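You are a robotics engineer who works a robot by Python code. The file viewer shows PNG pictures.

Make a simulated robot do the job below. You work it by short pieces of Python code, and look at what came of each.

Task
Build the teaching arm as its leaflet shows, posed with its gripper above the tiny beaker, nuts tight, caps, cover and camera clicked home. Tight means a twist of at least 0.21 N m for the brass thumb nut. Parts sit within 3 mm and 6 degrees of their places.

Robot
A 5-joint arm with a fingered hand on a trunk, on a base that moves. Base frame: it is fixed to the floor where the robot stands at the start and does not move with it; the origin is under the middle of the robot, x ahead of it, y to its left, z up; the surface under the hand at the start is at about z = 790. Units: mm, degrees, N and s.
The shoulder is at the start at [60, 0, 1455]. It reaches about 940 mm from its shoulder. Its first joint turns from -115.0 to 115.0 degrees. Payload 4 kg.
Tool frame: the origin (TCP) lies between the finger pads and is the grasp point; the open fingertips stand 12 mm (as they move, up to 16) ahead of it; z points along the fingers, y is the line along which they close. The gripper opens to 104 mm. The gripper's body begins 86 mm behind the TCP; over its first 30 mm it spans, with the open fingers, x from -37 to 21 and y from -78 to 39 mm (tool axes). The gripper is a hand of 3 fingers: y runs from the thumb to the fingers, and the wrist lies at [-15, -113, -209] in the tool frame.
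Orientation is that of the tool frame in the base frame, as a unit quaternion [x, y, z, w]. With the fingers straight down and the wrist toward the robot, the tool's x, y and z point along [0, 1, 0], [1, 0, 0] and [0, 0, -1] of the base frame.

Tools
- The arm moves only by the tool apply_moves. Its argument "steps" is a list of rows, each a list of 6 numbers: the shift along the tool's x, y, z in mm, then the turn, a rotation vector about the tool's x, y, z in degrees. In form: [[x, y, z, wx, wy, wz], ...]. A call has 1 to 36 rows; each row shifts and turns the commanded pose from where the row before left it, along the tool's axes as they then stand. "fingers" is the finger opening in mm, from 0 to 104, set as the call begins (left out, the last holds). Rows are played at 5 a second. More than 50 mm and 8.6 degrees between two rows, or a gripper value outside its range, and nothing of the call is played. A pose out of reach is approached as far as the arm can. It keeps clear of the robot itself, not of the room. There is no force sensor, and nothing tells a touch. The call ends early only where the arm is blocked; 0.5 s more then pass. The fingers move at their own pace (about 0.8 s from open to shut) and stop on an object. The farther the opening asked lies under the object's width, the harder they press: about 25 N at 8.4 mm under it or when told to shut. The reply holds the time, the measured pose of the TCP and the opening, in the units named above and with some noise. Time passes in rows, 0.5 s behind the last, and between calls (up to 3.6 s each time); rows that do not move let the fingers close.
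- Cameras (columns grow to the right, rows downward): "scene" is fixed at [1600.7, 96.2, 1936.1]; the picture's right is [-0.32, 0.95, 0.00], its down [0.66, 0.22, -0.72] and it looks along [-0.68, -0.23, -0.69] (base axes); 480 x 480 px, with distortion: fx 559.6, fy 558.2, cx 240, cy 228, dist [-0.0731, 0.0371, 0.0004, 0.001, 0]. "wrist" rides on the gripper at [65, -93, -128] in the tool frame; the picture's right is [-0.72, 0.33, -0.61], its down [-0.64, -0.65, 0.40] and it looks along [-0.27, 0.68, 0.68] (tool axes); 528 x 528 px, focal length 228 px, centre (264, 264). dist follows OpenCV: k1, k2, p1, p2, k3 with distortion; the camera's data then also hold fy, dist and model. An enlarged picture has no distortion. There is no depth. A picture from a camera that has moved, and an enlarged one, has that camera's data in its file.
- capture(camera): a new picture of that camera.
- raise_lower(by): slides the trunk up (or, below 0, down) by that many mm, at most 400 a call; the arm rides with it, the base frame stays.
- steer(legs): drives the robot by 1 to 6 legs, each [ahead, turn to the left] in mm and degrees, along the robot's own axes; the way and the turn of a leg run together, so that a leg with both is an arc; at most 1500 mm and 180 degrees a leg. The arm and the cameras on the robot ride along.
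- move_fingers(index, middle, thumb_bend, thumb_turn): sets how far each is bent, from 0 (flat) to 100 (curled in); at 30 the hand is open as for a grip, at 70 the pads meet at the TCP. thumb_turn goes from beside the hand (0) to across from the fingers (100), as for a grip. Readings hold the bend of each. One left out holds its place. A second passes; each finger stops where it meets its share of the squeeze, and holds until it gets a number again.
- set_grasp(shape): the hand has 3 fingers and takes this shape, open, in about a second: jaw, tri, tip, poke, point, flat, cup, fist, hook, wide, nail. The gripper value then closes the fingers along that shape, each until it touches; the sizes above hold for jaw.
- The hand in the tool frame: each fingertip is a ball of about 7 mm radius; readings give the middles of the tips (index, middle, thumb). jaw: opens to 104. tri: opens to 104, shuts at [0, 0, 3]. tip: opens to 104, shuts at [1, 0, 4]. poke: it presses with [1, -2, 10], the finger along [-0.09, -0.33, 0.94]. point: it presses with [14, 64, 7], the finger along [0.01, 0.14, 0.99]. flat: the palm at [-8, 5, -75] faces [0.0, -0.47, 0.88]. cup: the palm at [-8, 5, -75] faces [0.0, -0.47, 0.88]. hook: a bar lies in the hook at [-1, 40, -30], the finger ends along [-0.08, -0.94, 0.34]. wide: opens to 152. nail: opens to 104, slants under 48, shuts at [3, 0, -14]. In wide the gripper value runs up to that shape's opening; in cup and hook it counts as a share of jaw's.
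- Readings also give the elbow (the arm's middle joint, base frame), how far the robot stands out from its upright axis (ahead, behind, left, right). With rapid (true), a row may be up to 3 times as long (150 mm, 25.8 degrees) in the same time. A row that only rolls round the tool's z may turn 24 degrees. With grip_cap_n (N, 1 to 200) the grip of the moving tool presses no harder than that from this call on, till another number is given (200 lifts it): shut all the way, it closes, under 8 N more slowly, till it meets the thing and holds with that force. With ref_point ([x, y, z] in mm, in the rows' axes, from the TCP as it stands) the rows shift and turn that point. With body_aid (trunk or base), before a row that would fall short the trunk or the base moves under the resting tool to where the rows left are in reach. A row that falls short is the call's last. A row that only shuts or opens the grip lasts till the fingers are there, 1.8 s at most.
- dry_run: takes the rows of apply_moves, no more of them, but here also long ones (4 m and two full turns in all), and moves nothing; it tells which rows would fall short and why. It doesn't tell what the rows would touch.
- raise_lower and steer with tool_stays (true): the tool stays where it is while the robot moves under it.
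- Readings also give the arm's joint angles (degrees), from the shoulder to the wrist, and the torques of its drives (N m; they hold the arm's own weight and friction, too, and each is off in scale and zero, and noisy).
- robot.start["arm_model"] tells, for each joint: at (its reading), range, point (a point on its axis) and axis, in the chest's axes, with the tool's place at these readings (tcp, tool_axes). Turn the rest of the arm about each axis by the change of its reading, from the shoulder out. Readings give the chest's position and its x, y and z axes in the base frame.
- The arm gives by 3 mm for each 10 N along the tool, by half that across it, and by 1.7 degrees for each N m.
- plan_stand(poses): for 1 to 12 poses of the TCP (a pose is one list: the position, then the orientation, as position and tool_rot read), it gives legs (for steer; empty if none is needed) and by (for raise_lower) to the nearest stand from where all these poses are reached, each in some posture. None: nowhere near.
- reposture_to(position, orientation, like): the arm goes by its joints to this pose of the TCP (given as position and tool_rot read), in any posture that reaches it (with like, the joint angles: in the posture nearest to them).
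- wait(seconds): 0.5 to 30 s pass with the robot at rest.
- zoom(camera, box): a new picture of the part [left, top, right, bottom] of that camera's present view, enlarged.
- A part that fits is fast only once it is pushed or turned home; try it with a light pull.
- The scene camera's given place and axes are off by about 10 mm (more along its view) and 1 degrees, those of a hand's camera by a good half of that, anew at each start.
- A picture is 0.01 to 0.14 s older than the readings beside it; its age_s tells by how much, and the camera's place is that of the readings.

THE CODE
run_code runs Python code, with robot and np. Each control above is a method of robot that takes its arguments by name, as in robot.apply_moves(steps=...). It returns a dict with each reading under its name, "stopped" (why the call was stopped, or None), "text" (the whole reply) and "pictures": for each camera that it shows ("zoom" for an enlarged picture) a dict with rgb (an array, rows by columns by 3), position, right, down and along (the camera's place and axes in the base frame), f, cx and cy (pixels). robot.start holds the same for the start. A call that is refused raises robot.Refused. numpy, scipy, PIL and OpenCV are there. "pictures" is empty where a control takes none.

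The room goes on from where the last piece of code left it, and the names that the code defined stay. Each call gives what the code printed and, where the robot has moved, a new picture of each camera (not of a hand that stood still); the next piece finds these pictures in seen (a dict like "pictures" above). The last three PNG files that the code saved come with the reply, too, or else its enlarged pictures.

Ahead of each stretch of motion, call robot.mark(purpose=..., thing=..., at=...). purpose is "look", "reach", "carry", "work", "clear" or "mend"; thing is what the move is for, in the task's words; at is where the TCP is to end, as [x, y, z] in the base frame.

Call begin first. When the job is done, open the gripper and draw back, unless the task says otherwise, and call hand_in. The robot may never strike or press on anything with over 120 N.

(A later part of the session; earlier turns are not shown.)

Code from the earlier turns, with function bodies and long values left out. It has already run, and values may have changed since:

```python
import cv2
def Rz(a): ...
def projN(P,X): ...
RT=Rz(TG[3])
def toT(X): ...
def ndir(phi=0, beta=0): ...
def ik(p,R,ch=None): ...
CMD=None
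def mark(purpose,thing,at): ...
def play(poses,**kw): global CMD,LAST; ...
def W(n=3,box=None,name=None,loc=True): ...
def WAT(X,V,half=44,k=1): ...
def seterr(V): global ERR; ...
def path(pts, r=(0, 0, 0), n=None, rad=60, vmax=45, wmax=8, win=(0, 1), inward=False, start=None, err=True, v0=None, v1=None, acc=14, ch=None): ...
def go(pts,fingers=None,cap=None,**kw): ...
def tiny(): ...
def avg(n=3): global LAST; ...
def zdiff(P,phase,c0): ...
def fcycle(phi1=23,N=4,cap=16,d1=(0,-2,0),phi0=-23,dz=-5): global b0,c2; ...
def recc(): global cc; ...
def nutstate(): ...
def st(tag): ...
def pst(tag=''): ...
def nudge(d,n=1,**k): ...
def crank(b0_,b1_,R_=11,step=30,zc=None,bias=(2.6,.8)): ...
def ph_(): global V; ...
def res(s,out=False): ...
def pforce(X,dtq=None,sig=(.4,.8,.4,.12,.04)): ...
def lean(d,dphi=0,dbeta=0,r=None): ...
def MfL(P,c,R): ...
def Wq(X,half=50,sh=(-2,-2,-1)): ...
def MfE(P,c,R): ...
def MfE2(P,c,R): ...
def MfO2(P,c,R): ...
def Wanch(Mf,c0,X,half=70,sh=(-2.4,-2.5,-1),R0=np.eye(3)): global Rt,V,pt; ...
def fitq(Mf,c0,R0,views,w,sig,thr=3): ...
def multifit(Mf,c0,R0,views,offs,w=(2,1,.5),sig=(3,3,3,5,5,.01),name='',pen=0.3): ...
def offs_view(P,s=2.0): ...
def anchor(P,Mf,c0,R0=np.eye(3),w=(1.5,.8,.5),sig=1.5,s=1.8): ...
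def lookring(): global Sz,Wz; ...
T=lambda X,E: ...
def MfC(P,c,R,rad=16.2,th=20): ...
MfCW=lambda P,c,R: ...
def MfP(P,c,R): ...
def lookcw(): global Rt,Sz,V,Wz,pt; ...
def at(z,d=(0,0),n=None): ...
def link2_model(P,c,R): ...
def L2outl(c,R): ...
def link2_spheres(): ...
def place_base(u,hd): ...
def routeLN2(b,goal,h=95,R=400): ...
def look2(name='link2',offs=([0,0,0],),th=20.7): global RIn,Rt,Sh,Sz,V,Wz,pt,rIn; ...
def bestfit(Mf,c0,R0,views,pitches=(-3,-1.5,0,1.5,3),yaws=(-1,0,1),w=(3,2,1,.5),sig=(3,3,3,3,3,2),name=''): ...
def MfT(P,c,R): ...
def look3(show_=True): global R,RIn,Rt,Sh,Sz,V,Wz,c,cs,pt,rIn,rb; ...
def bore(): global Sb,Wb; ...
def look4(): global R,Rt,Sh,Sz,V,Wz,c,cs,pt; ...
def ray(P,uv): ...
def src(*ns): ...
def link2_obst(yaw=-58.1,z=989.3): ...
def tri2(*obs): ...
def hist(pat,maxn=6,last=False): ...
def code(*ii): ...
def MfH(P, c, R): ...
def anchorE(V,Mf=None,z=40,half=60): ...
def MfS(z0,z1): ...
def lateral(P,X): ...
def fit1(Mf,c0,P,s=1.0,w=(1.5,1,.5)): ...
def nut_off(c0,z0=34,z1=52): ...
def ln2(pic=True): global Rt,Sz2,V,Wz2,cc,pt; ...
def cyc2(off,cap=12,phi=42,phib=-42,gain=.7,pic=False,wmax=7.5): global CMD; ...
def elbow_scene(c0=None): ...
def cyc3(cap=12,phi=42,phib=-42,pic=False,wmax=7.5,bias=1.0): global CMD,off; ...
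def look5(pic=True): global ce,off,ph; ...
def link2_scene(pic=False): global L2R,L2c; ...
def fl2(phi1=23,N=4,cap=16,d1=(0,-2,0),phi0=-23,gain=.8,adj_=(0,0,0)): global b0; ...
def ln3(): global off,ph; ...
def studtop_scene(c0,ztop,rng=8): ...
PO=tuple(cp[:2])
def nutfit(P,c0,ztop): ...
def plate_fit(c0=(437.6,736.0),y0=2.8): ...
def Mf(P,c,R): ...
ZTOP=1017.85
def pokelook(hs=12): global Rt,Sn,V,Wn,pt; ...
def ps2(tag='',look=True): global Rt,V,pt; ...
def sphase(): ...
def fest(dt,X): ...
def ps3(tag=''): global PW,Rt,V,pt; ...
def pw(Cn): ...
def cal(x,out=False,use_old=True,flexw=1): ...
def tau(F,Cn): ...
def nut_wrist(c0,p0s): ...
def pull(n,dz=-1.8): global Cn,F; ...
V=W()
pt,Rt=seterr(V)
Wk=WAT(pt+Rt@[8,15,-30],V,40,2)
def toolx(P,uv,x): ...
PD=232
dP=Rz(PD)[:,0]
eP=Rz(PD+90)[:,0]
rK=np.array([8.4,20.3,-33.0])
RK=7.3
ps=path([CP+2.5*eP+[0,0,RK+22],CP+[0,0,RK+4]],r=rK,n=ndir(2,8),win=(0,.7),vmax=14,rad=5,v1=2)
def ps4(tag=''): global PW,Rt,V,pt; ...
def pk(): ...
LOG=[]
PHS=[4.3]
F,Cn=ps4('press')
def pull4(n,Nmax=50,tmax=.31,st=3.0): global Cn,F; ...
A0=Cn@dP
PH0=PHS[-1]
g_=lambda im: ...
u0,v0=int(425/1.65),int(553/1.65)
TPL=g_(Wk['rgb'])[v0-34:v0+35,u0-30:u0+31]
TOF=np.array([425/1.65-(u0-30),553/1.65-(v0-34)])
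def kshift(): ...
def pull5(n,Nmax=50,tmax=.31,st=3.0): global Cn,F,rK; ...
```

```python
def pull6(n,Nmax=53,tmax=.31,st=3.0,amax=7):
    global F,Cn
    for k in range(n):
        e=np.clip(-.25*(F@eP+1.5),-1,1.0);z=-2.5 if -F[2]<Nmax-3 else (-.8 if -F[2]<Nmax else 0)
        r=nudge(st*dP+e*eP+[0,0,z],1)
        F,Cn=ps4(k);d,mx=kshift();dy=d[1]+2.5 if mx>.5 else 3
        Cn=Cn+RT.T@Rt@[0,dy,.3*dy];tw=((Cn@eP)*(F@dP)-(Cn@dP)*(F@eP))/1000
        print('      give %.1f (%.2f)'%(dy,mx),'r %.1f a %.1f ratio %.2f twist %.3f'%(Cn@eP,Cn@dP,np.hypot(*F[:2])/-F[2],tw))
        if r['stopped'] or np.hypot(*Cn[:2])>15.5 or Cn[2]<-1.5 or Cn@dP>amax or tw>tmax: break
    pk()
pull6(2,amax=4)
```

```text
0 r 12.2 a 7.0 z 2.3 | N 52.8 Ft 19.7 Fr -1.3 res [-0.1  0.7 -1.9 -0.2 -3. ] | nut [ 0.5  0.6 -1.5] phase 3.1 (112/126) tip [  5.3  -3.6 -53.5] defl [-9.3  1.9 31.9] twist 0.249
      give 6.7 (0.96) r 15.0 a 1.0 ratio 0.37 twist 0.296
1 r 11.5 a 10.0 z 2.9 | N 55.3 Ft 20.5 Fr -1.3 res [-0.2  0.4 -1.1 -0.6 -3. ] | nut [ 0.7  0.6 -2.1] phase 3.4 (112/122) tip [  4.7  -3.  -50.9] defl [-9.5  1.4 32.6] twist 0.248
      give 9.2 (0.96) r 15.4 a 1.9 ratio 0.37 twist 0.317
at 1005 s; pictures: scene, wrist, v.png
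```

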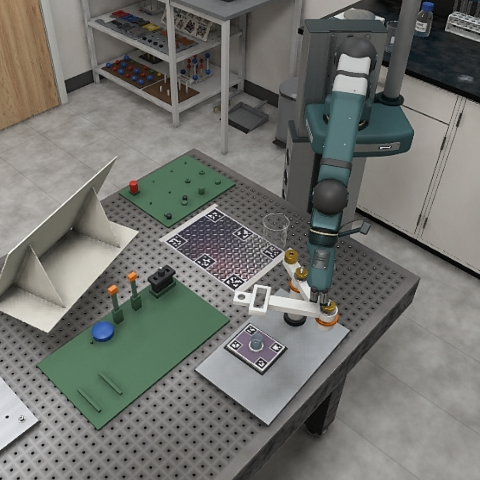

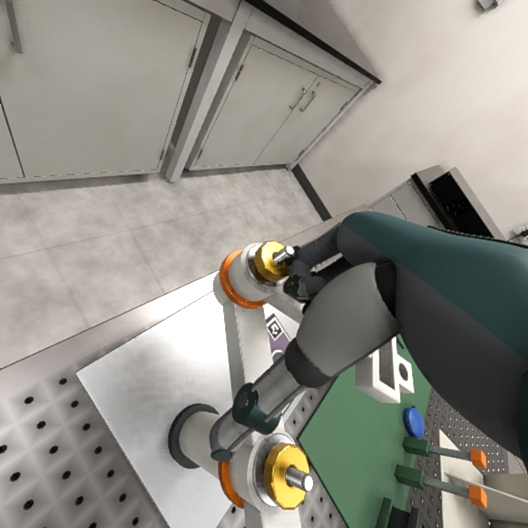

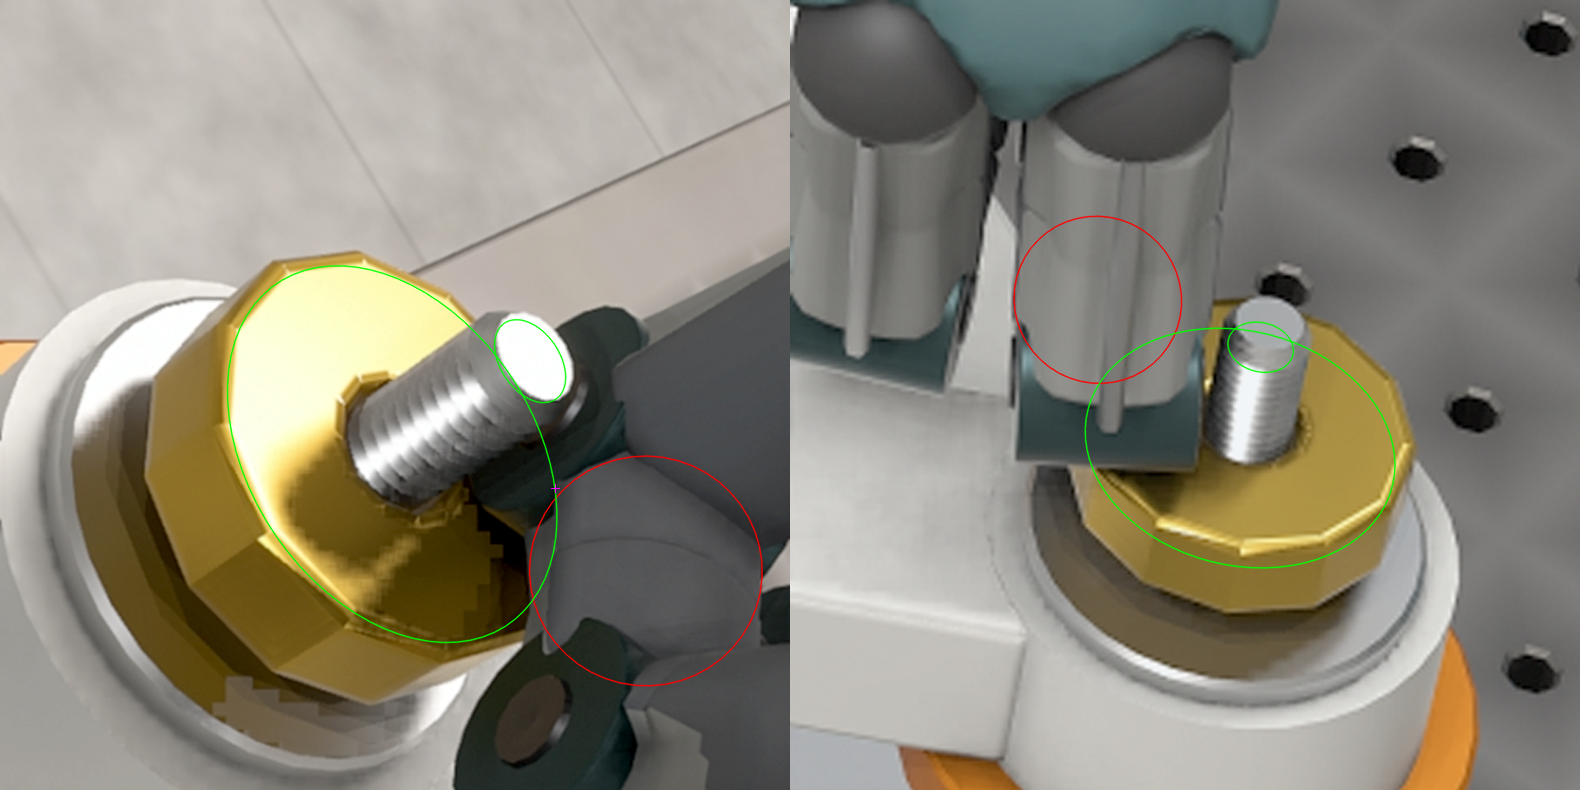

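```python
p0,R0=CMD
d1=RT@(-9*dP+[0,0,8]);d2=d1+RT@(-8*dP+[0,0,12]);d3=d2+RT@(-4*dP+[0,0,14])
play([CMD,(p0+d1,R0),(p0+d2,R0),(p0+d3,R0)])
cc=np.array([387.1,826.4,1004.0]);CP=cc+13.4*eP-2.6*dP
ERR=RT@(2.6*dP+2.8*eP+[0,0,3.6])
go([CP+[0,0,RK+3.5]],r=rK,n=ndir(2,20),vmax=10,wmax=5,v1=2)
b0,sd,_=avg(3);print(b0,sd)
LOG4=LOG;LOG=[];SN=[cc.copy()];PHS=[4.];F,Cn=ps4('free');print(kshift());pk()
```

```text
[ -0.33 -30.05  -5.12  -0.1   -0.03] [0.18 0.47 0.25 0.05 0.04]
free r 12.6 a -2.0 z 3.2 | N -0.2 Ft 0.3 Fr -0.2 res [ 0.   0.3 -0.6  0.4  0.6] | nut [ 0.1  0.1 -0.2] phase 4.3 (138/146) tip [  5.4  -5.4 -55.9] defl [3.  2.2 3. ] twist 0.003
(array([-0.  , 14.06, 15.52]), 0.6156454086303711)
at 1009 s; pictures: scene, wrist, v.png
```

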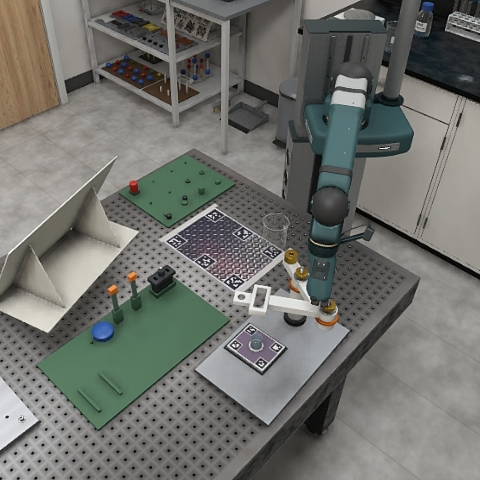

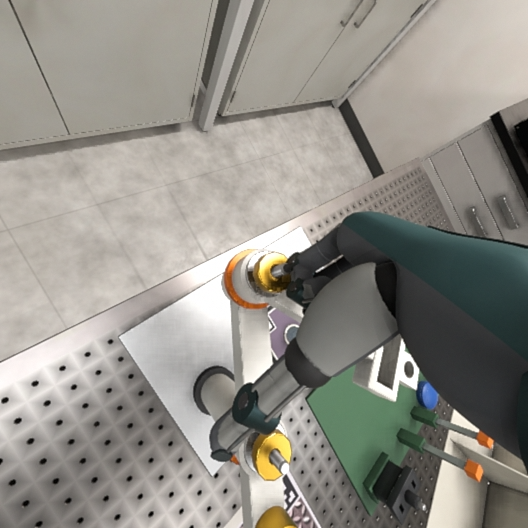

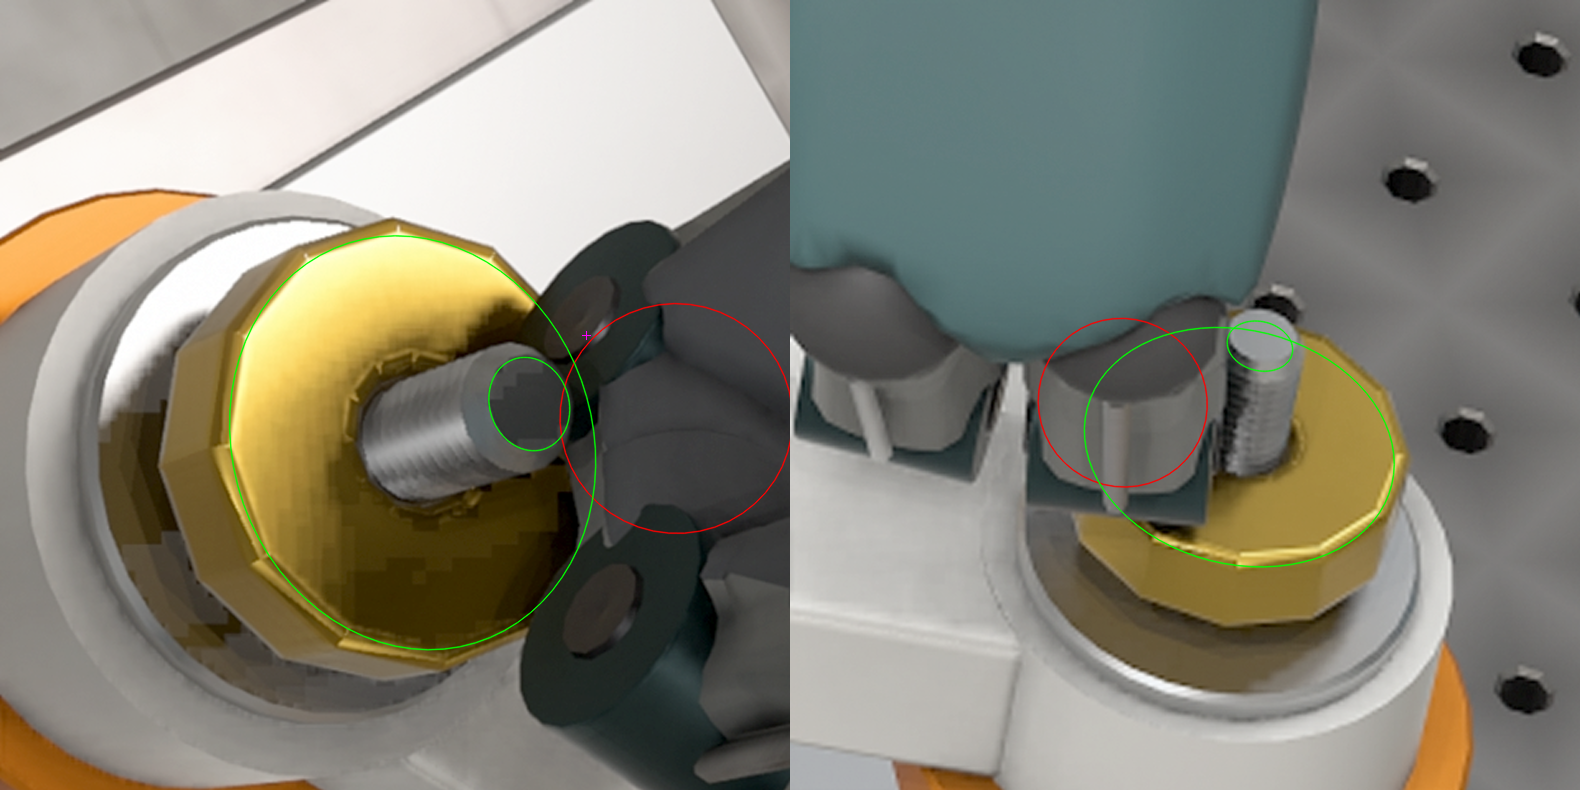

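```python
nudge(0.8*eP+[0,0,-3],1);nudge(0.5*dP+[0,0,-7],1);F,Cn=ps4('touch')
if np.hypot(*Cn[:2])<14.6 and Cn[2]>-1.5:
    nudge(6*dP+0.6*eP+[0,0,-15],2);F,Cn=ps4('press')
pk()
```

```text
touch r 13.9 a -3.4 z 0.6 | N 13.4 Ft 4.4 Fr 0.7 res [ 0.  -0.4  0.7  0.2  1.3] | nut [0.1 0.  0.3] phase 4.1 (137/144) tip [  4.9  -5.4 -57.2] defl [ 0.8  3.  10.3] twist 0.064
press r 14.6 a -3.3 z -0.5 | N 40.0 Ft 13.6 Fr -0.6 res [ 0.   0.1 -0.1  0.1  0.1] | nut [-0.2  0.2  0.5] phase 3.2 (130/135) tip [  4.9  -5.4 -57.2] defl [-5.8  3.1 23.5] twist 0.196
at 1010 s; pictures: scene, wrist, v.png
```

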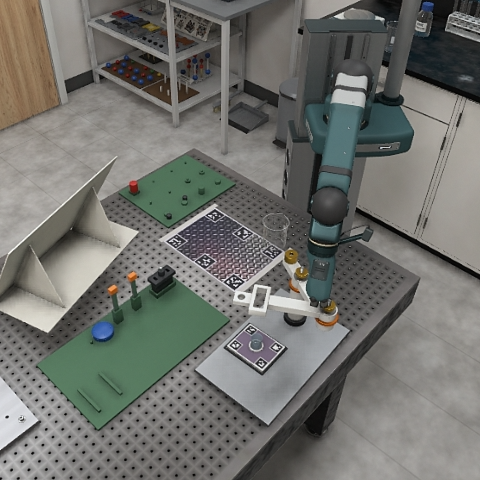

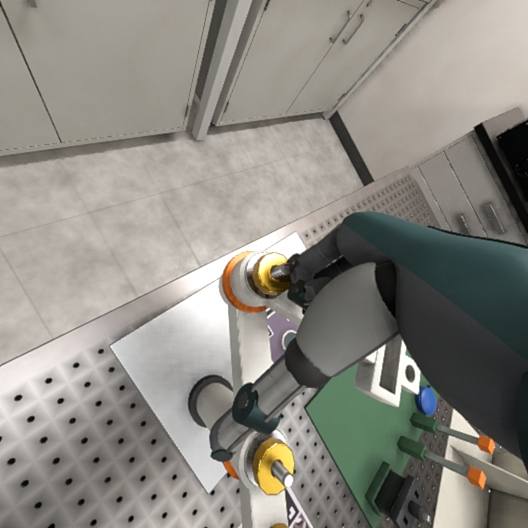

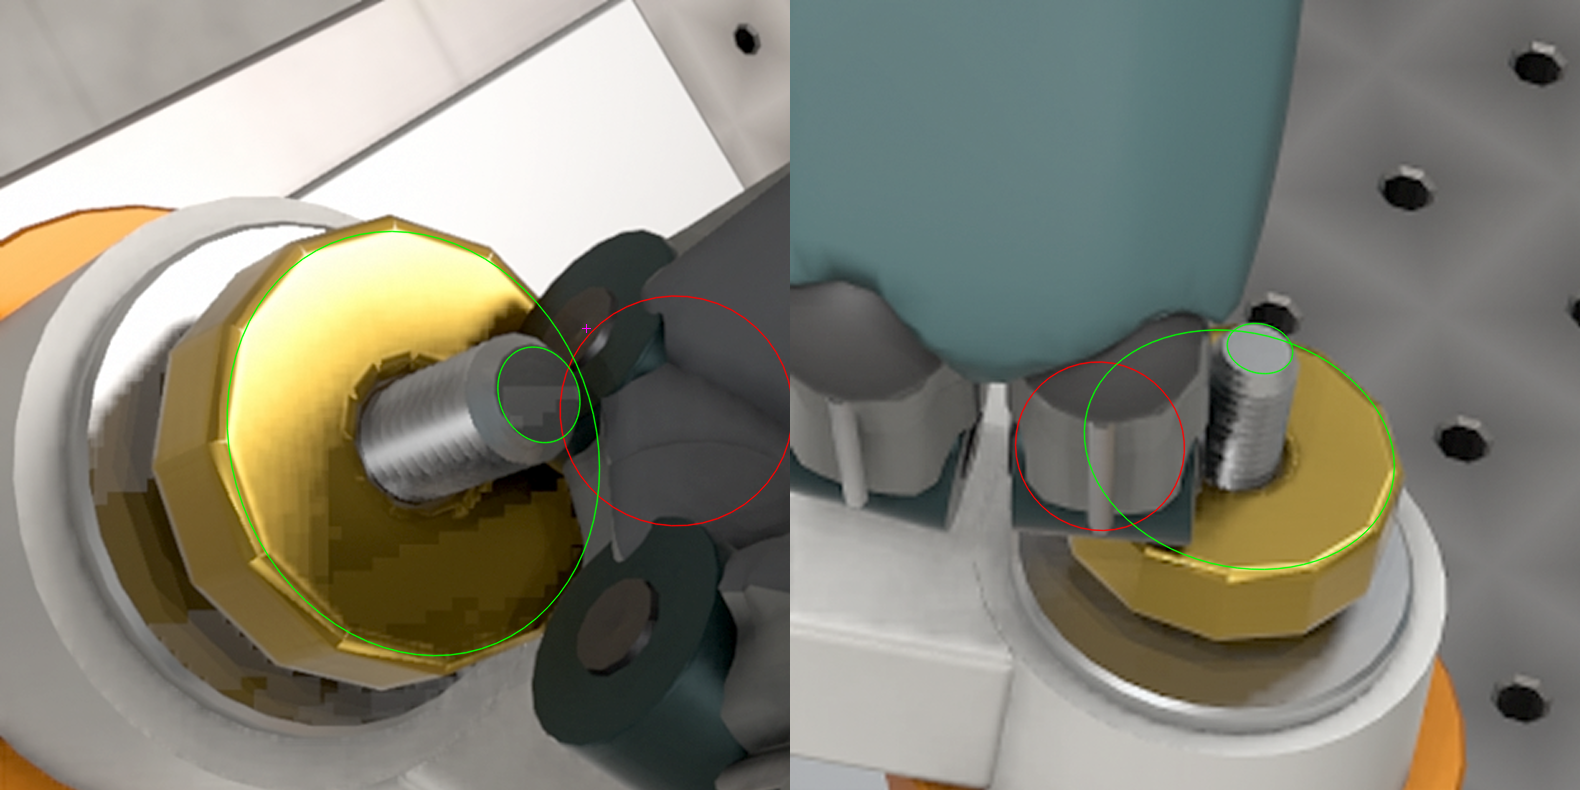

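```python
P_=WAT(pt+Rt@[8,15,-30],V,40,2);uv=projN(P_,pt+Rt@[15.3,-8.5,-43.0])[0];print(uv)
u0,v0=[int(round(x)) for x in uv];TPL=g_(P_['rgb'])[v0-45:v0+45,u0-40:u0+40];UV0=np.array([u0-40,v0-45]);D0=toolx(P_,uv,15.3)
def kshift():
    P=WAT(pt+Rt@[8,15,-30],V,40,2);G=g_(P['rgb']);x0,y0=UV0[0]-25,UV0[1]-70
    m=cv2.matchTemplate(G[y0:UV0[1]+90+20,x0:UV0[0]+80+30],TPL,cv2.TM_CCOEFF_NORMED);_,mx,_,loc=cv2.minMaxLoc(m)
    return toolx(P,np.array(loc)+[x0,y0]-UV0+uv,15.3)-D0,mx
def pull7(n,Nmax=53,tmax=.35,st=2.5,amax=4,turn=22):
    global F,Cn
    for k in range(n):
        e=np.clip(-.25*(F@eP+2.0),-1,1.0);z=-3 if -F[2]<Nmax-4 else (-.8 if -F[2]<Nmax else 0)
        r=nudge(st*dP+e*eP+[0,0,z],1)
        F,Cn=ps4(k);d,mx=kshift();dy=d[1]-.3 if mx>.6 else 0
        Cn=Cn+RT.T@Rt@[0,dy,.3*dy];tw=((Cn@eP)*(F@dP)-(Cn@dP)*(F@eP))/1000
        print('      give',d.round(1),'(%.2f)'%mx,'r %.1f a %.1f ratio %.2f twist %.3f'%(Cn@eP,Cn@dP,np.hypot(*F[:2])/-F[2],tw))
        if r['stopped'] or np.hypot(*Cn[:2])>15.8 or Cn[2]<-1.5 or Cn@dP>amax or tw>tmax or PHS[0]-PHS[-1]>turn: break
    pk()
pull7(4,amax=1)
```

```text
[250.45 343.37]
0 r 14.6 a -2.7 z -0.3 | N 45.7 Ft 18.9 Fr -1.0 res [ 0.  -0.3  0.6 -0.   0.5] | nut [-0.3  0.2  0.3] phase 3.0 (139/145) tip [  3.6  -5.5 -56.8] defl [-7.9  3.5 26.1] twist 0.275
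      give [0.  0.3 0.3] (0.70) r 14.6 a -2.6 ratio 0.42 twist 0.275
1 r 14.7 a -1.6 z 0.2 | N 49.0 Ft 22.4 Fr -3.8 res [ 0.   0.3 -0.6  0.4  0.7] | nut [-0.1  0.3 -0.2] phase 1.0 (122/133) tip [  3.6  -5.5 -56.8] defl [-9.6  3.9 29. ] twist 0.323
      give [0.  8.9 4.7] (0.22) r 14.7 a -1.6 ratio 0.46 twist 0.323
2 r 14.9 a -0.3 z 0.1 | N 54.3 Ft 24.0 Fr -2.1 res [ 0.   0.2 -0.4  0.3  0.6] | nut [-0.2  0.3 -0.2] phase -3.1 (113/118) tip [  3.6  -5.5 -56.8] defl [-10.9   3.7  31.7] twist 0.358
      give [-0.   8.9  5. ] (0.20) r 14.9 a -0.3 ratio 0.44 twist 0.358
at 1012 s; pictures: scene, wrist, v.png
```

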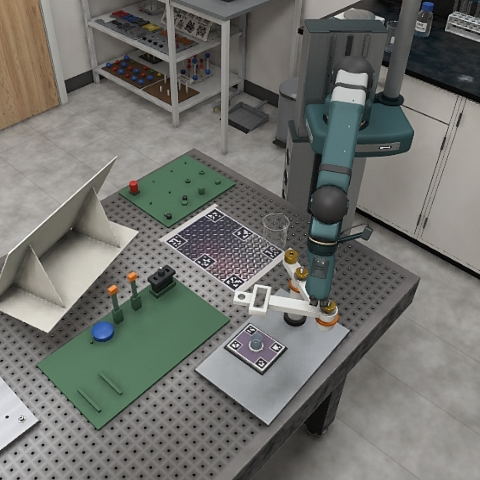

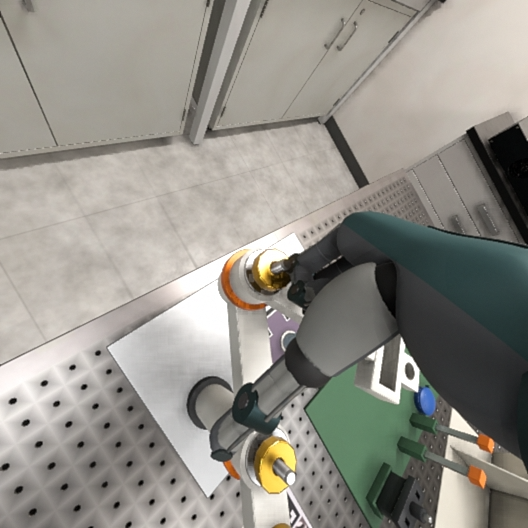

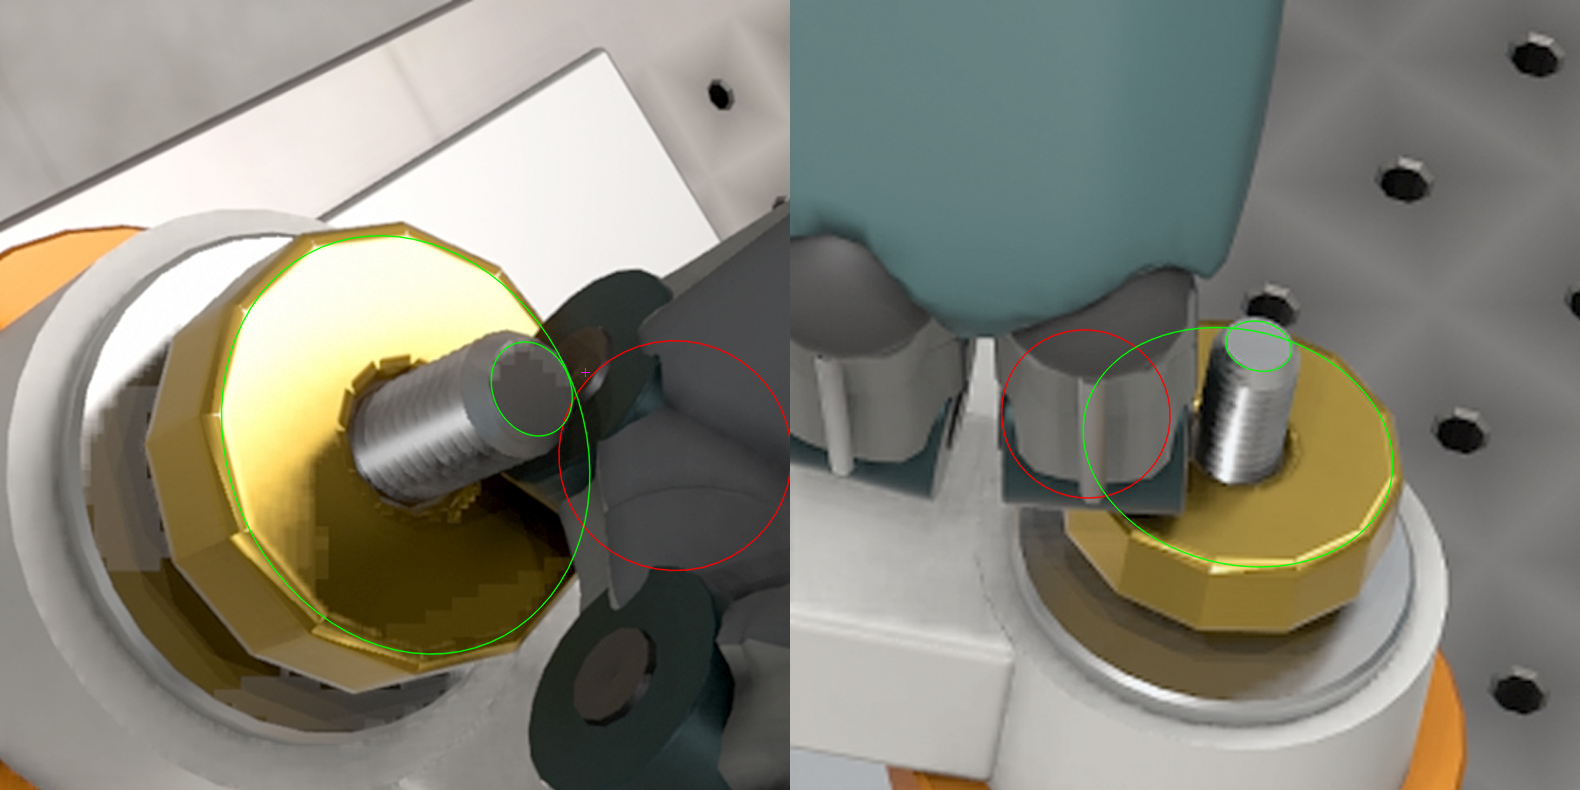

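```python
for k in range(2):
    r=nudge(2.2*dP-0.5*eP+[0,0,-.8],1);F,Cn=ps4(k);print('   ratio %.2f'%(np.hypot(*F[:2])/-F[2]))
    if r['stopped'] or np.hypot(*Cn[:2])>15.4 or Cn[2]<-1 or Cn@dP>2.6: break
pk()
```

```text
0 r 15.3 a 0.8 z -0.1 | N 56.6 Ft 24.5 Fr -3.3 res [-0.1 -0.1  0.1 -0.7 -1.9] | nut [-0.6  0.5  0. ] phase -30.6 (115/125) tip [  3.7  -6.2 -55.3] defl [-11.9   4.1  32.5] twist 0.376
   ratio 0.44
1 r 15.2 a 2.5 z -0.3 | N 57.2 Ft 25.3 Fr -4.4 res [-0.1  0.8 -1.6 -0.6 -3.3] | nut [-1.1  0.4  0.5] phase -39.1 (113/126) tip [  3.7  -6.2 -55.3] defl [-12.1   4.2  33.5] twist 0.395
   ratio 0.45
at 1013 s; pictures: scene, wrist, v.png
```

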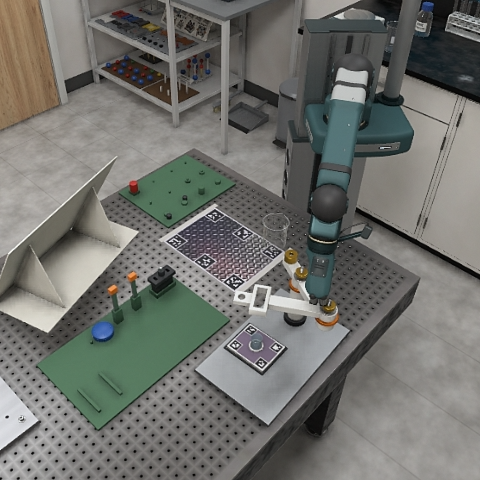

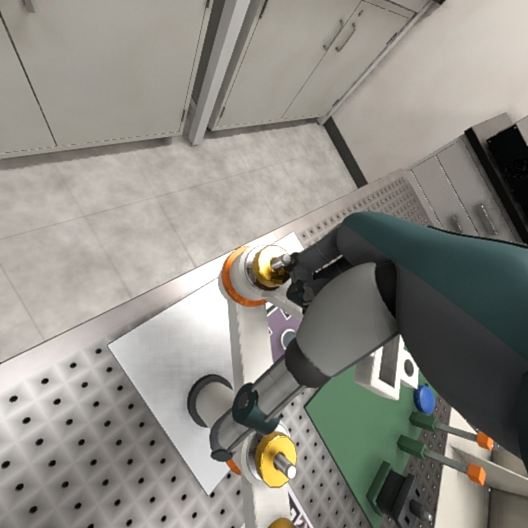

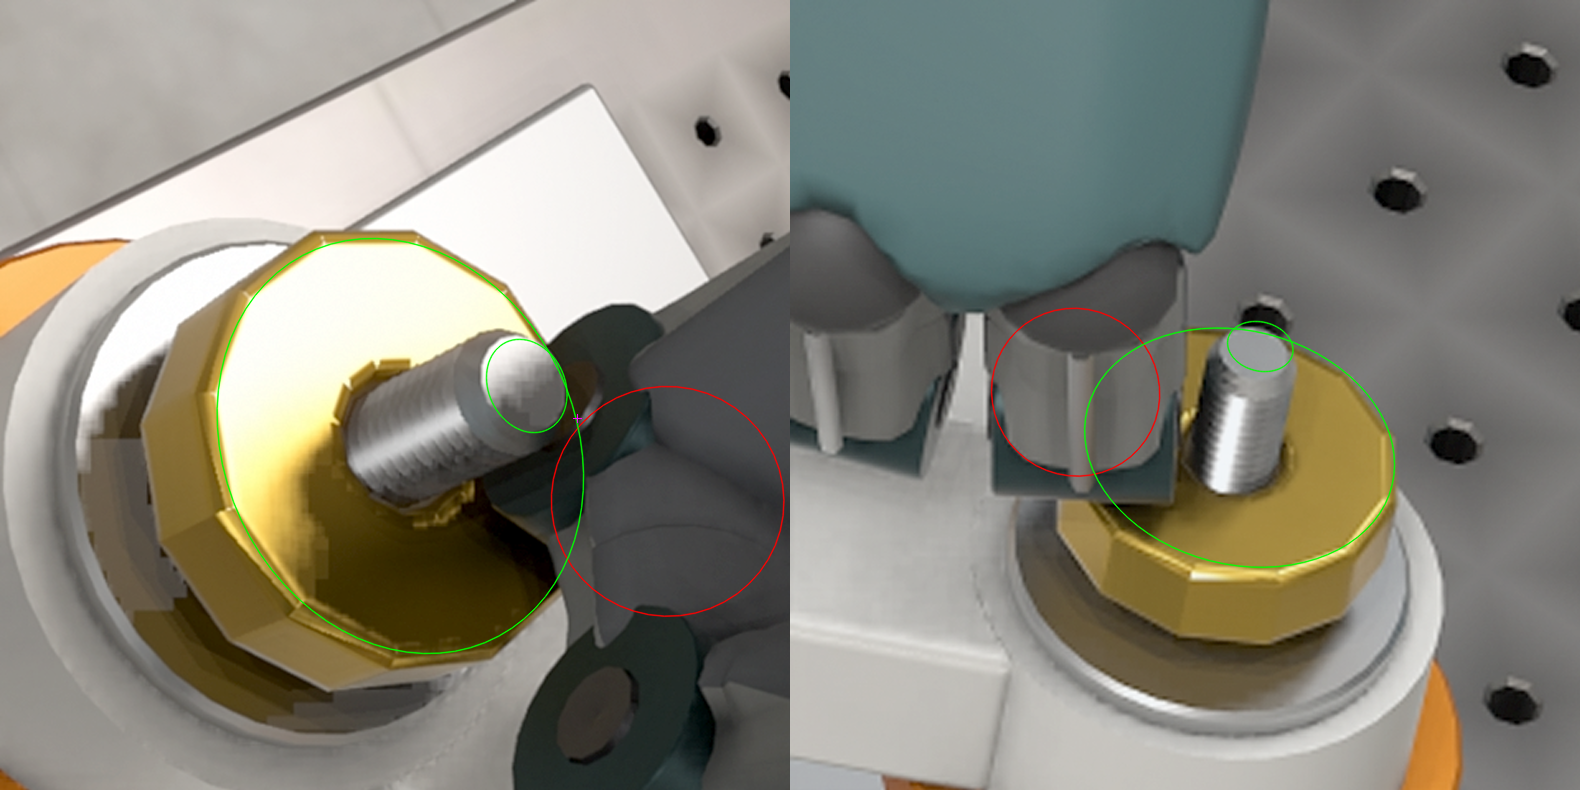

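```python
mark('clear','brass thumb nut',CMD[0]+ERR+RT@(-14*dP+[0,0,55]))
p0,R0=CMD
d1=RT@(-6*dP+[0,0,7]);d2=d1+RT@(-6*dP+[0,0,13]);d3=d2+RT@(-3.5*dP+1*eP+[0,0,16]);d4=d3+RT@(1*eP+[0,0,18])
play([CMD]+[(p0+d,R0) for d in(d1,d2,d3,d4)])
V=W();pt,Rt=seterr(V)
cc,ph2=nut_wrist(np.array([387.2,826.4,1003.9]),[-12,-8,-4])
cp,Pp=studtop_scene(PO,990.8,1.5);print('nut1',nutfit(Pp,np.r_[cp[:2],976.6],990.8))
c1w,ph1=nut_wrist(np.r_[PO,976.6],[22,26,30])
link2_scene()
print('link1 yaw',np.degrees(np.arctan2(*(cc[:2]-PO)[::-1])))
tiny()
```

```text
locate n 100 rms 0.31 shift(T) [-2.46 -2.06 -0.  ] rot [ 0.04 -0.05 -0.  ]
true T [ 373.56  796.67 1008.81] ERR(T) [-0.18 -4.66  3.53] rot err(T) [-0.01 -0.24  0.11]
nut [ 386.37  826.53 1003.9 ] phase -4.9 119 132
[328.32 710.18 990.8 ] 60 60
nut1 (np.float64(976.62), np.float64(26.1), 93, 122, 'facet 26.3')
nut [329.02 710.46 976.6 ] phase 25.1 81 88
link2 [385.63 826.75 989.22] yaw -58.17 pitch 0.86 roll -0.02 77 132 slot [465.   698.9  991.49]
link1 yaw 63.47860626472869
at 1014 s; pictures: scene, wrist, none.png
```

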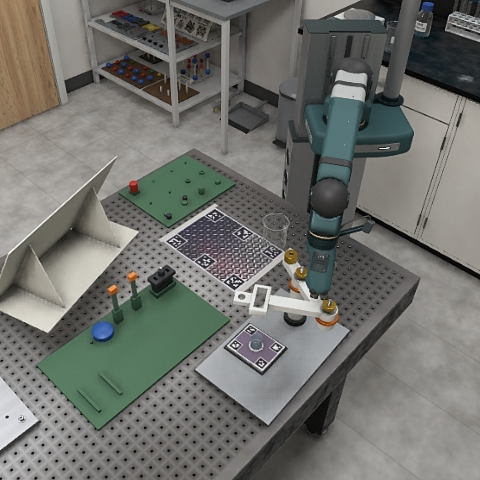

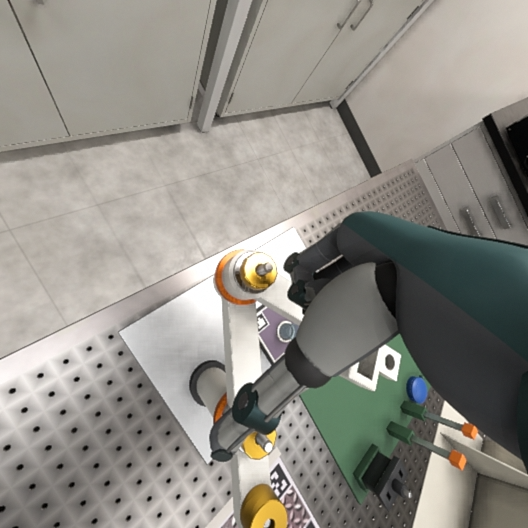

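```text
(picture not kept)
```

```python
ce,Pe=studtop_scene(cc[:2],ZTOP,1.5);print('nut2 scene',nutfit(Pe,np.r_[ce[:2],1003.9],ZTOP))
C2=np.r_[(cc[:2]+ce[:2])/2,1003.9];PH2=ph2
cc=np.r_[PO+[.2,.1],976.6];PD=201;dP=Rz(PD)[:,0];eP=Rz(PD+90)[:,0];CP=cc+13.6*eP-2.6*dP
ERR=RT@np.array([-.6,-4.0,2.6])
K0=toT(CMD[0]+ERR+CMD[1]@rK);print(K0)
ps=path([np.r_[CP[:2]+4*eP[:2],1024],CP+2*eP+[0,0,RK+14],CP+[0,0,RK+4]],r=rK,n=ndir(2,23),win=(0,.8),vmax=30,rad=25,v1=2)
for p,R in ps: print(toT(p+ERR+R@rK).round(1),toT(p+ERR+R@[3.4,-78.8,-8.2]).round(0),ik(p,R).round(0))
mark('work','brass thumb nut',ps[-1][0]+ERR)
play(ps);b0,sd,_=avg(3);print(b0,sd)
LOG5=LOG;LOG=[];SN=[cc.copy()];PHS=[26.];F,Cn=ps4('free');pk()
```

```text
[ 386.08  826.48 1017.85] 60 60
nut2 scene (np.float64(1004.35), np.float64(22.7), 88, 136, 'facet 20.8')
Traceback (most recent call last):
  File "code361", line 3, in <module>
    cc=np.r_[PO+[.2,.1],976.6];PD=201;dP=Rz(PD)[:,0];eP=Rz(PD+90)[:,0];CP=cc+13.6*eP-2.6*dP
             ~~^~~~~~~~
TypeError: can only concatenate tuple (not "list") to tuple
at 1014 s; pictures: 5244_zoom.png, 5245_zoom.png
```

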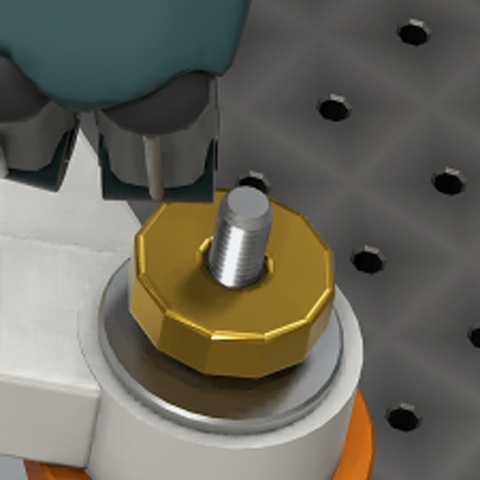

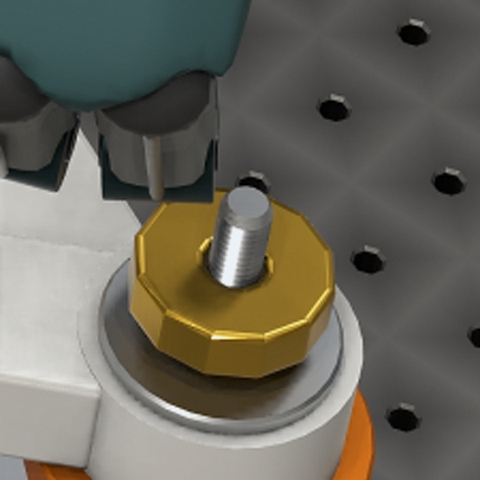

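```python
PO=np.array(PO);PH2=-7.5
cc=np.r_[PO+[.2,.1],976.6];PD=201;dP=Rz(PD)[:,0];eP=Rz(PD+90)[:,0];CP=cc+13.6*eP-2.6*dP
ERR=RT@np.array([-.6,-4.0,2.6])
K0=toT(CMD[0]+ERR+CMD[1]@rK);print(K0)
ps=path([np.r_[CP[:2]+4*eP[:2],1024],CP+2*eP+[0,0,RK+14],CP+[0,0,RK+4]],r=rK,n=ndir(2,23),win=(0,.8),vmax=30,rad=25,v1=2)
for p,R in ps: print(toT(p+ERR+R@rK).round(1),toT(p+ERR+R@[3.4,-78.8,-8.2]).round(0),ik(p,R).round(0))
mark('work','brass thumb nut',ps[-1][0]+ERR)
play(ps);b0,sd,_=avg(3);print(b0,sd)
LOG5=LOG;LOG=[];SN=[cc.copy()];PHS=[26.];F,Cn=ps4('free');pk()
```

```text
[ 398.04  816.31 1032.2 ]
[ 398.   816.3 1032.2] [ 307.  771. 1043.] [18. 53. 58. 53.  6.]
[ 394.1  808.5 1031.7] [ 302.  765. 1042.] [18. 51. 61. 51.  6.]
[ 386.7  793.6 1030.7] [ 294.  751. 1042.] [19. 48. 66. 49.  7.]
[ 374.4  769.1 1029. ] [ 281.  729. 1041.] [20. 45. 73. 47.  7.]
[ 362.   744.2 1027.3] [ 268.  708. 1041.] [22. 41. 79. 45.  7.]
[ 349.5  719.3 1025.7] [ 254.  686. 1041.] [23. 38. 84. 43.  7.]
[ 337.9  697.  1017.2] [ 242.  666. 1033.] [25. 36. 90. 40.  8.]
[ 336.6  696.6 1001.2] [ 240.  666. 1017.] [25. 37. 91. 38.  8.]
[336.2 697.6 993.7] [ 240.  667. 1009.] [25. 38. 91. 37.  8.]
[336.  698.2 990. ] [ 240.  667. 1006.] [25. 38. 91. 37.  8.]
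[335.8 698.6 987.9] [ 240.  668. 1004.] [25. 38. 91. 37.  8.]
[ -0.27 -26.43  -5.48  -0.25  -0.01] [0.1  0.24 0.13 0.04 0.  ]
free r 14.9 a -3.0 z 3.8 | N -0.2 Ft 0.2 Fr 0.2 res [ 0.  -0.2  0.4 -0.2 -0.1] | nut [0.4 0.4 0.4] phase 26.2 (128/145) tip [  3.6  -6.6 -57.2] defl [1.1 4.5 2.7] twist 0.004
at 1018 s; pictures: scene, wrist, v.png
```

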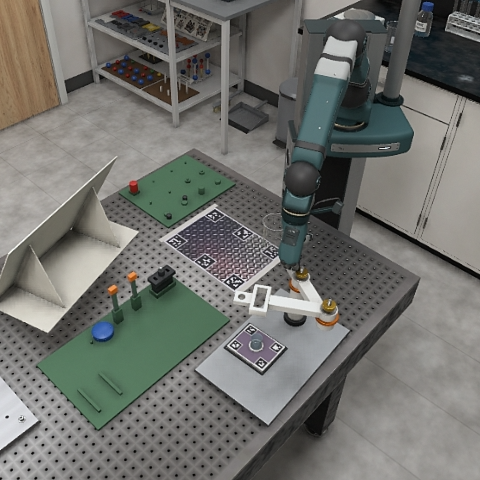

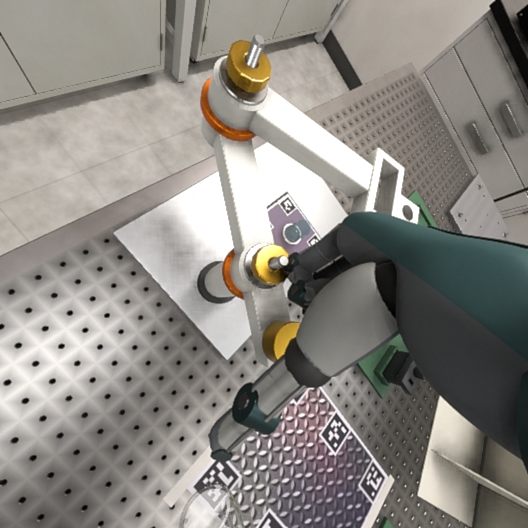

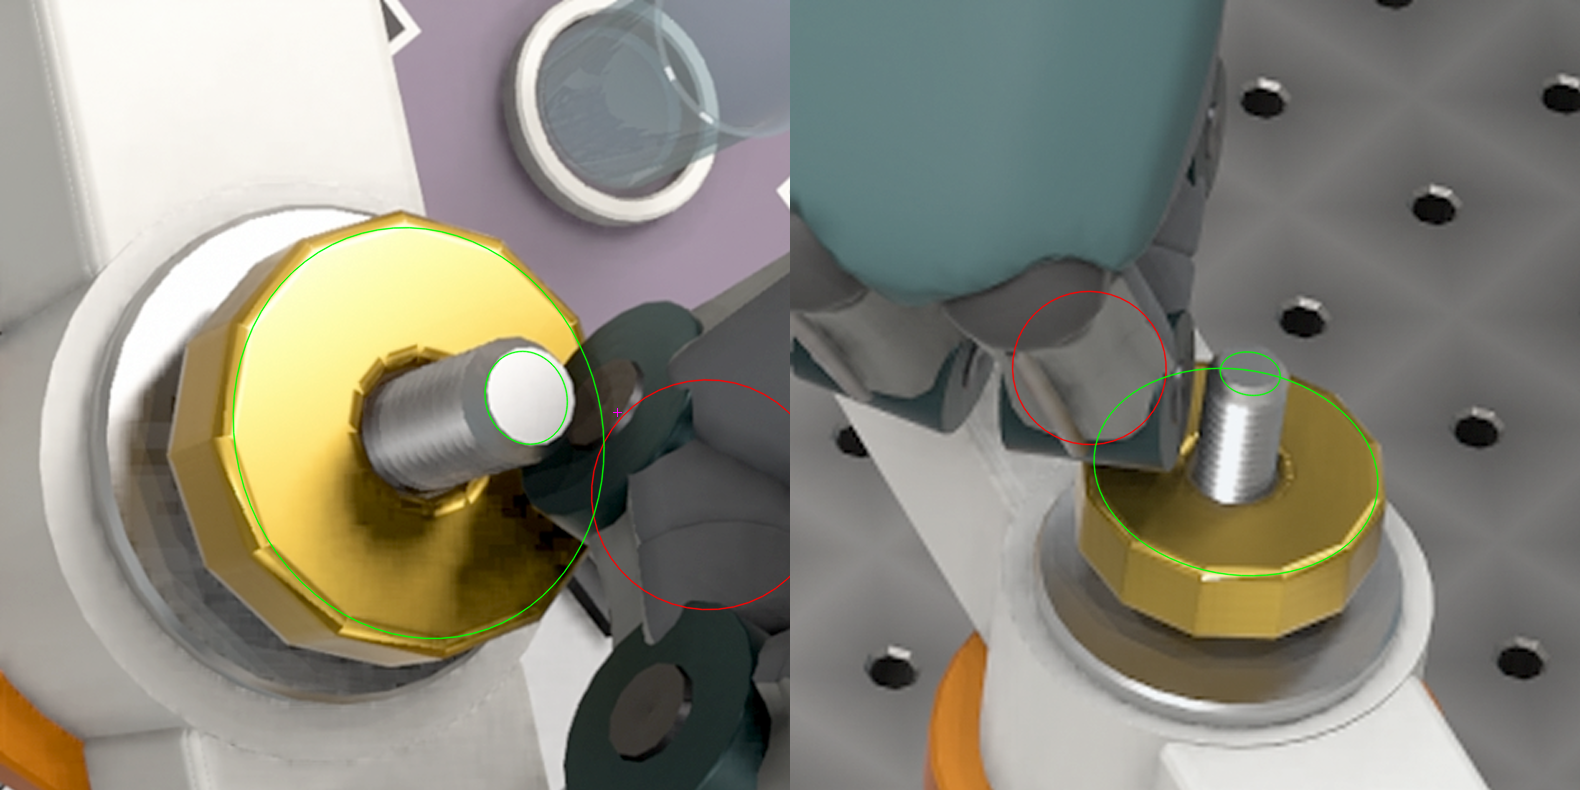

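```python
nudge(-1.3*eP+0.3*dP+[0,0,-3],1);nudge(0.7*dP+[0,0,-7],1);F,Cn=ps4('touch')
if np.hypot(*Cn[:2])<14.7 and Cn[2]>-1.5:
    nudge(5.5*dP+[0,0,-14],2);F,Cn=ps4('press')
pk()
```

```text
touch r 13.1 a -4.7 z 0.2 | N 16.5 Ft 2.0 Fr 0.7 res [ 0.   0.8 -1.6  0.2 -1.3] | nut [0.2 0.5 0.8] phase 26.0 (138/156) tip [  3.4  -6.7 -58.1] defl [-1.9  3.9  9. ] twist 0.030
press r 12.9 a -5.4 z -0.4 | N 39.4 Ft 12.5 Fr -0.4 res [-0.   0.5 -1.1 -0.2 -1.9] | nut [0.3 0.4 0.6] phase 26.0 (141/155) tip [  3.1  -7.  -59.1] defl [-8.9  3.6 21.3] twist 0.160
at 1020 s; pictures: scene, wrist, v.png
```

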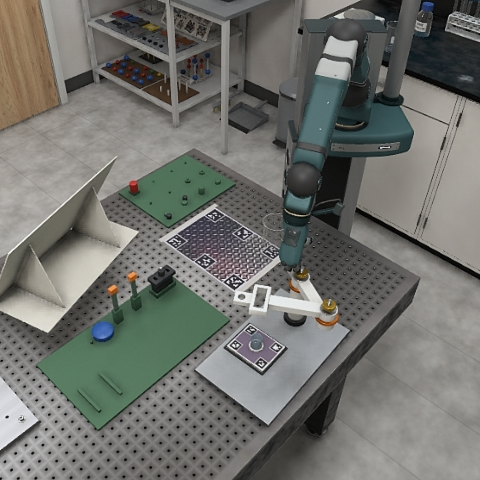

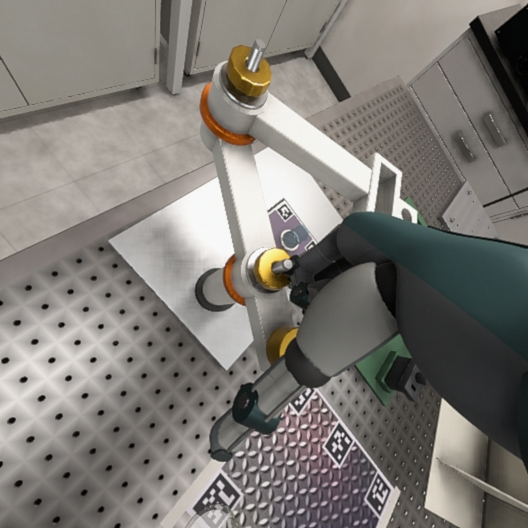

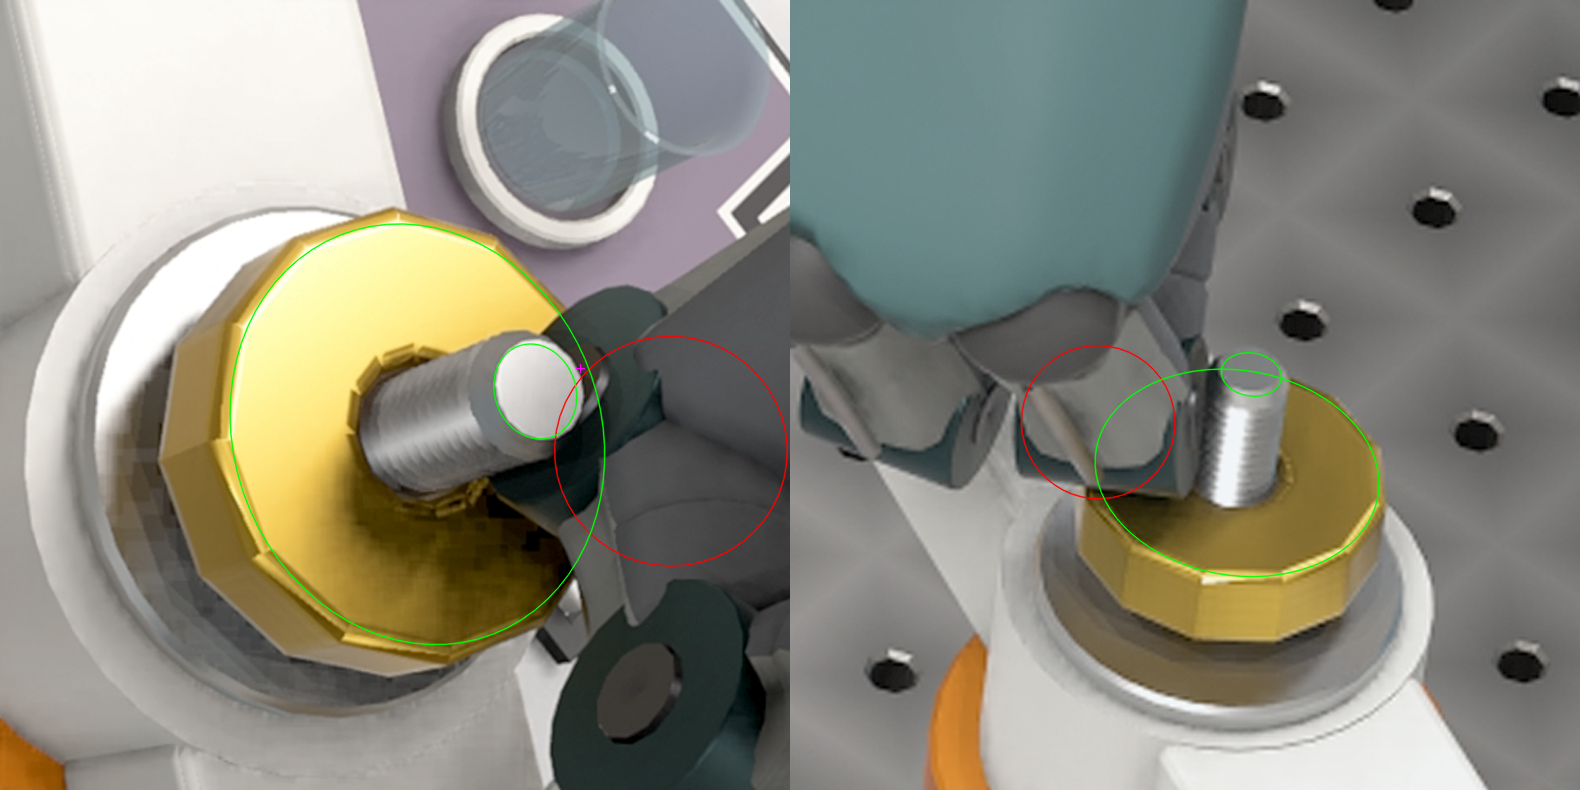

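```python
def pull8(n,Nmax=54,tmax=.36,st=2.5,amax=3,Fr0=1.5):
    global F,Cn
    for k in range(n):
        e=np.clip(-.25*(F@eP-Fr0),-1,1.0);z=-3 if -F[2]<Nmax-4 else (-.8 if -F[2]<Nmax else 0)
        r=nudge(st*dP+e*eP+[0,0,z],1)
        F,Cn=ps4(k);tw=((Cn@eP)*(F@dP)-(Cn@dP)*(F@eP))/1000
        print('      ratio %.2f'%(np.hypot(*F[:2])/-F[2]))
        if r['stopped'] or np.hypot(*Cn[:2])>15.4 or Cn[2]<-1.5 or Cn@dP>amax or tw>tmax or np.linalg.norm((SN[0]-cc)[:2])>2.2: break
    pk()
pull8(5,amax=-0.5)
```

```text
0 r 13.2 a -5.5 z -0.7 | N 45.4 Ft 18.2 Fr -0.7 res [-0.   0.2 -0.4  0.1 -0.3] | nut [0.2 0.5 0.8] phase 25.9 (141/155) tip [  3.1  -7.  -59.1] defl [-11.6   3.3  23.9] twist 0.236
      ratio 0.40
1 r 13.0 a -5.7 z -0.5 | N 50.3 Ft 23.1 Fr 1.0 res [-0.   0.4 -0.9  0.2 -0.4] | nut [0.4 0.4 0.4] phase 25.7 (143/157) tip [  3.1  -7.  -59.1] defl [-14.5   2.8  26.6] twist 0.307
      ratio 0.46
2 r 13.4 a -5.1 z -0.6 | N 55.6 Ft 26.3 Fr 0.5 res [-0.   1.2 -2.7 -0.3 -3.9] | nut [0.1 0.5 0.8] phase 25.4 (143/153) tip [  3.1  -7.  -59.1] defl [-16.3   2.8  27.5] twist 0.354
      ratio 0.47
3 r 13.4 a -3.2 z -0.4 | N 54.7 Ft 27.7 Fr -0.7 res [-0.   0.6 -1.3  0.3 -0.6] | nut [0.1 0.4 0.8] phase 25.2 (130/135) tip [  3.2  -6.8 -59. ] defl [-17.    2.6  27.7] twist 0.371
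      ratio 0.51
at 1022 s; pictures: scene, wrist, v.png
```

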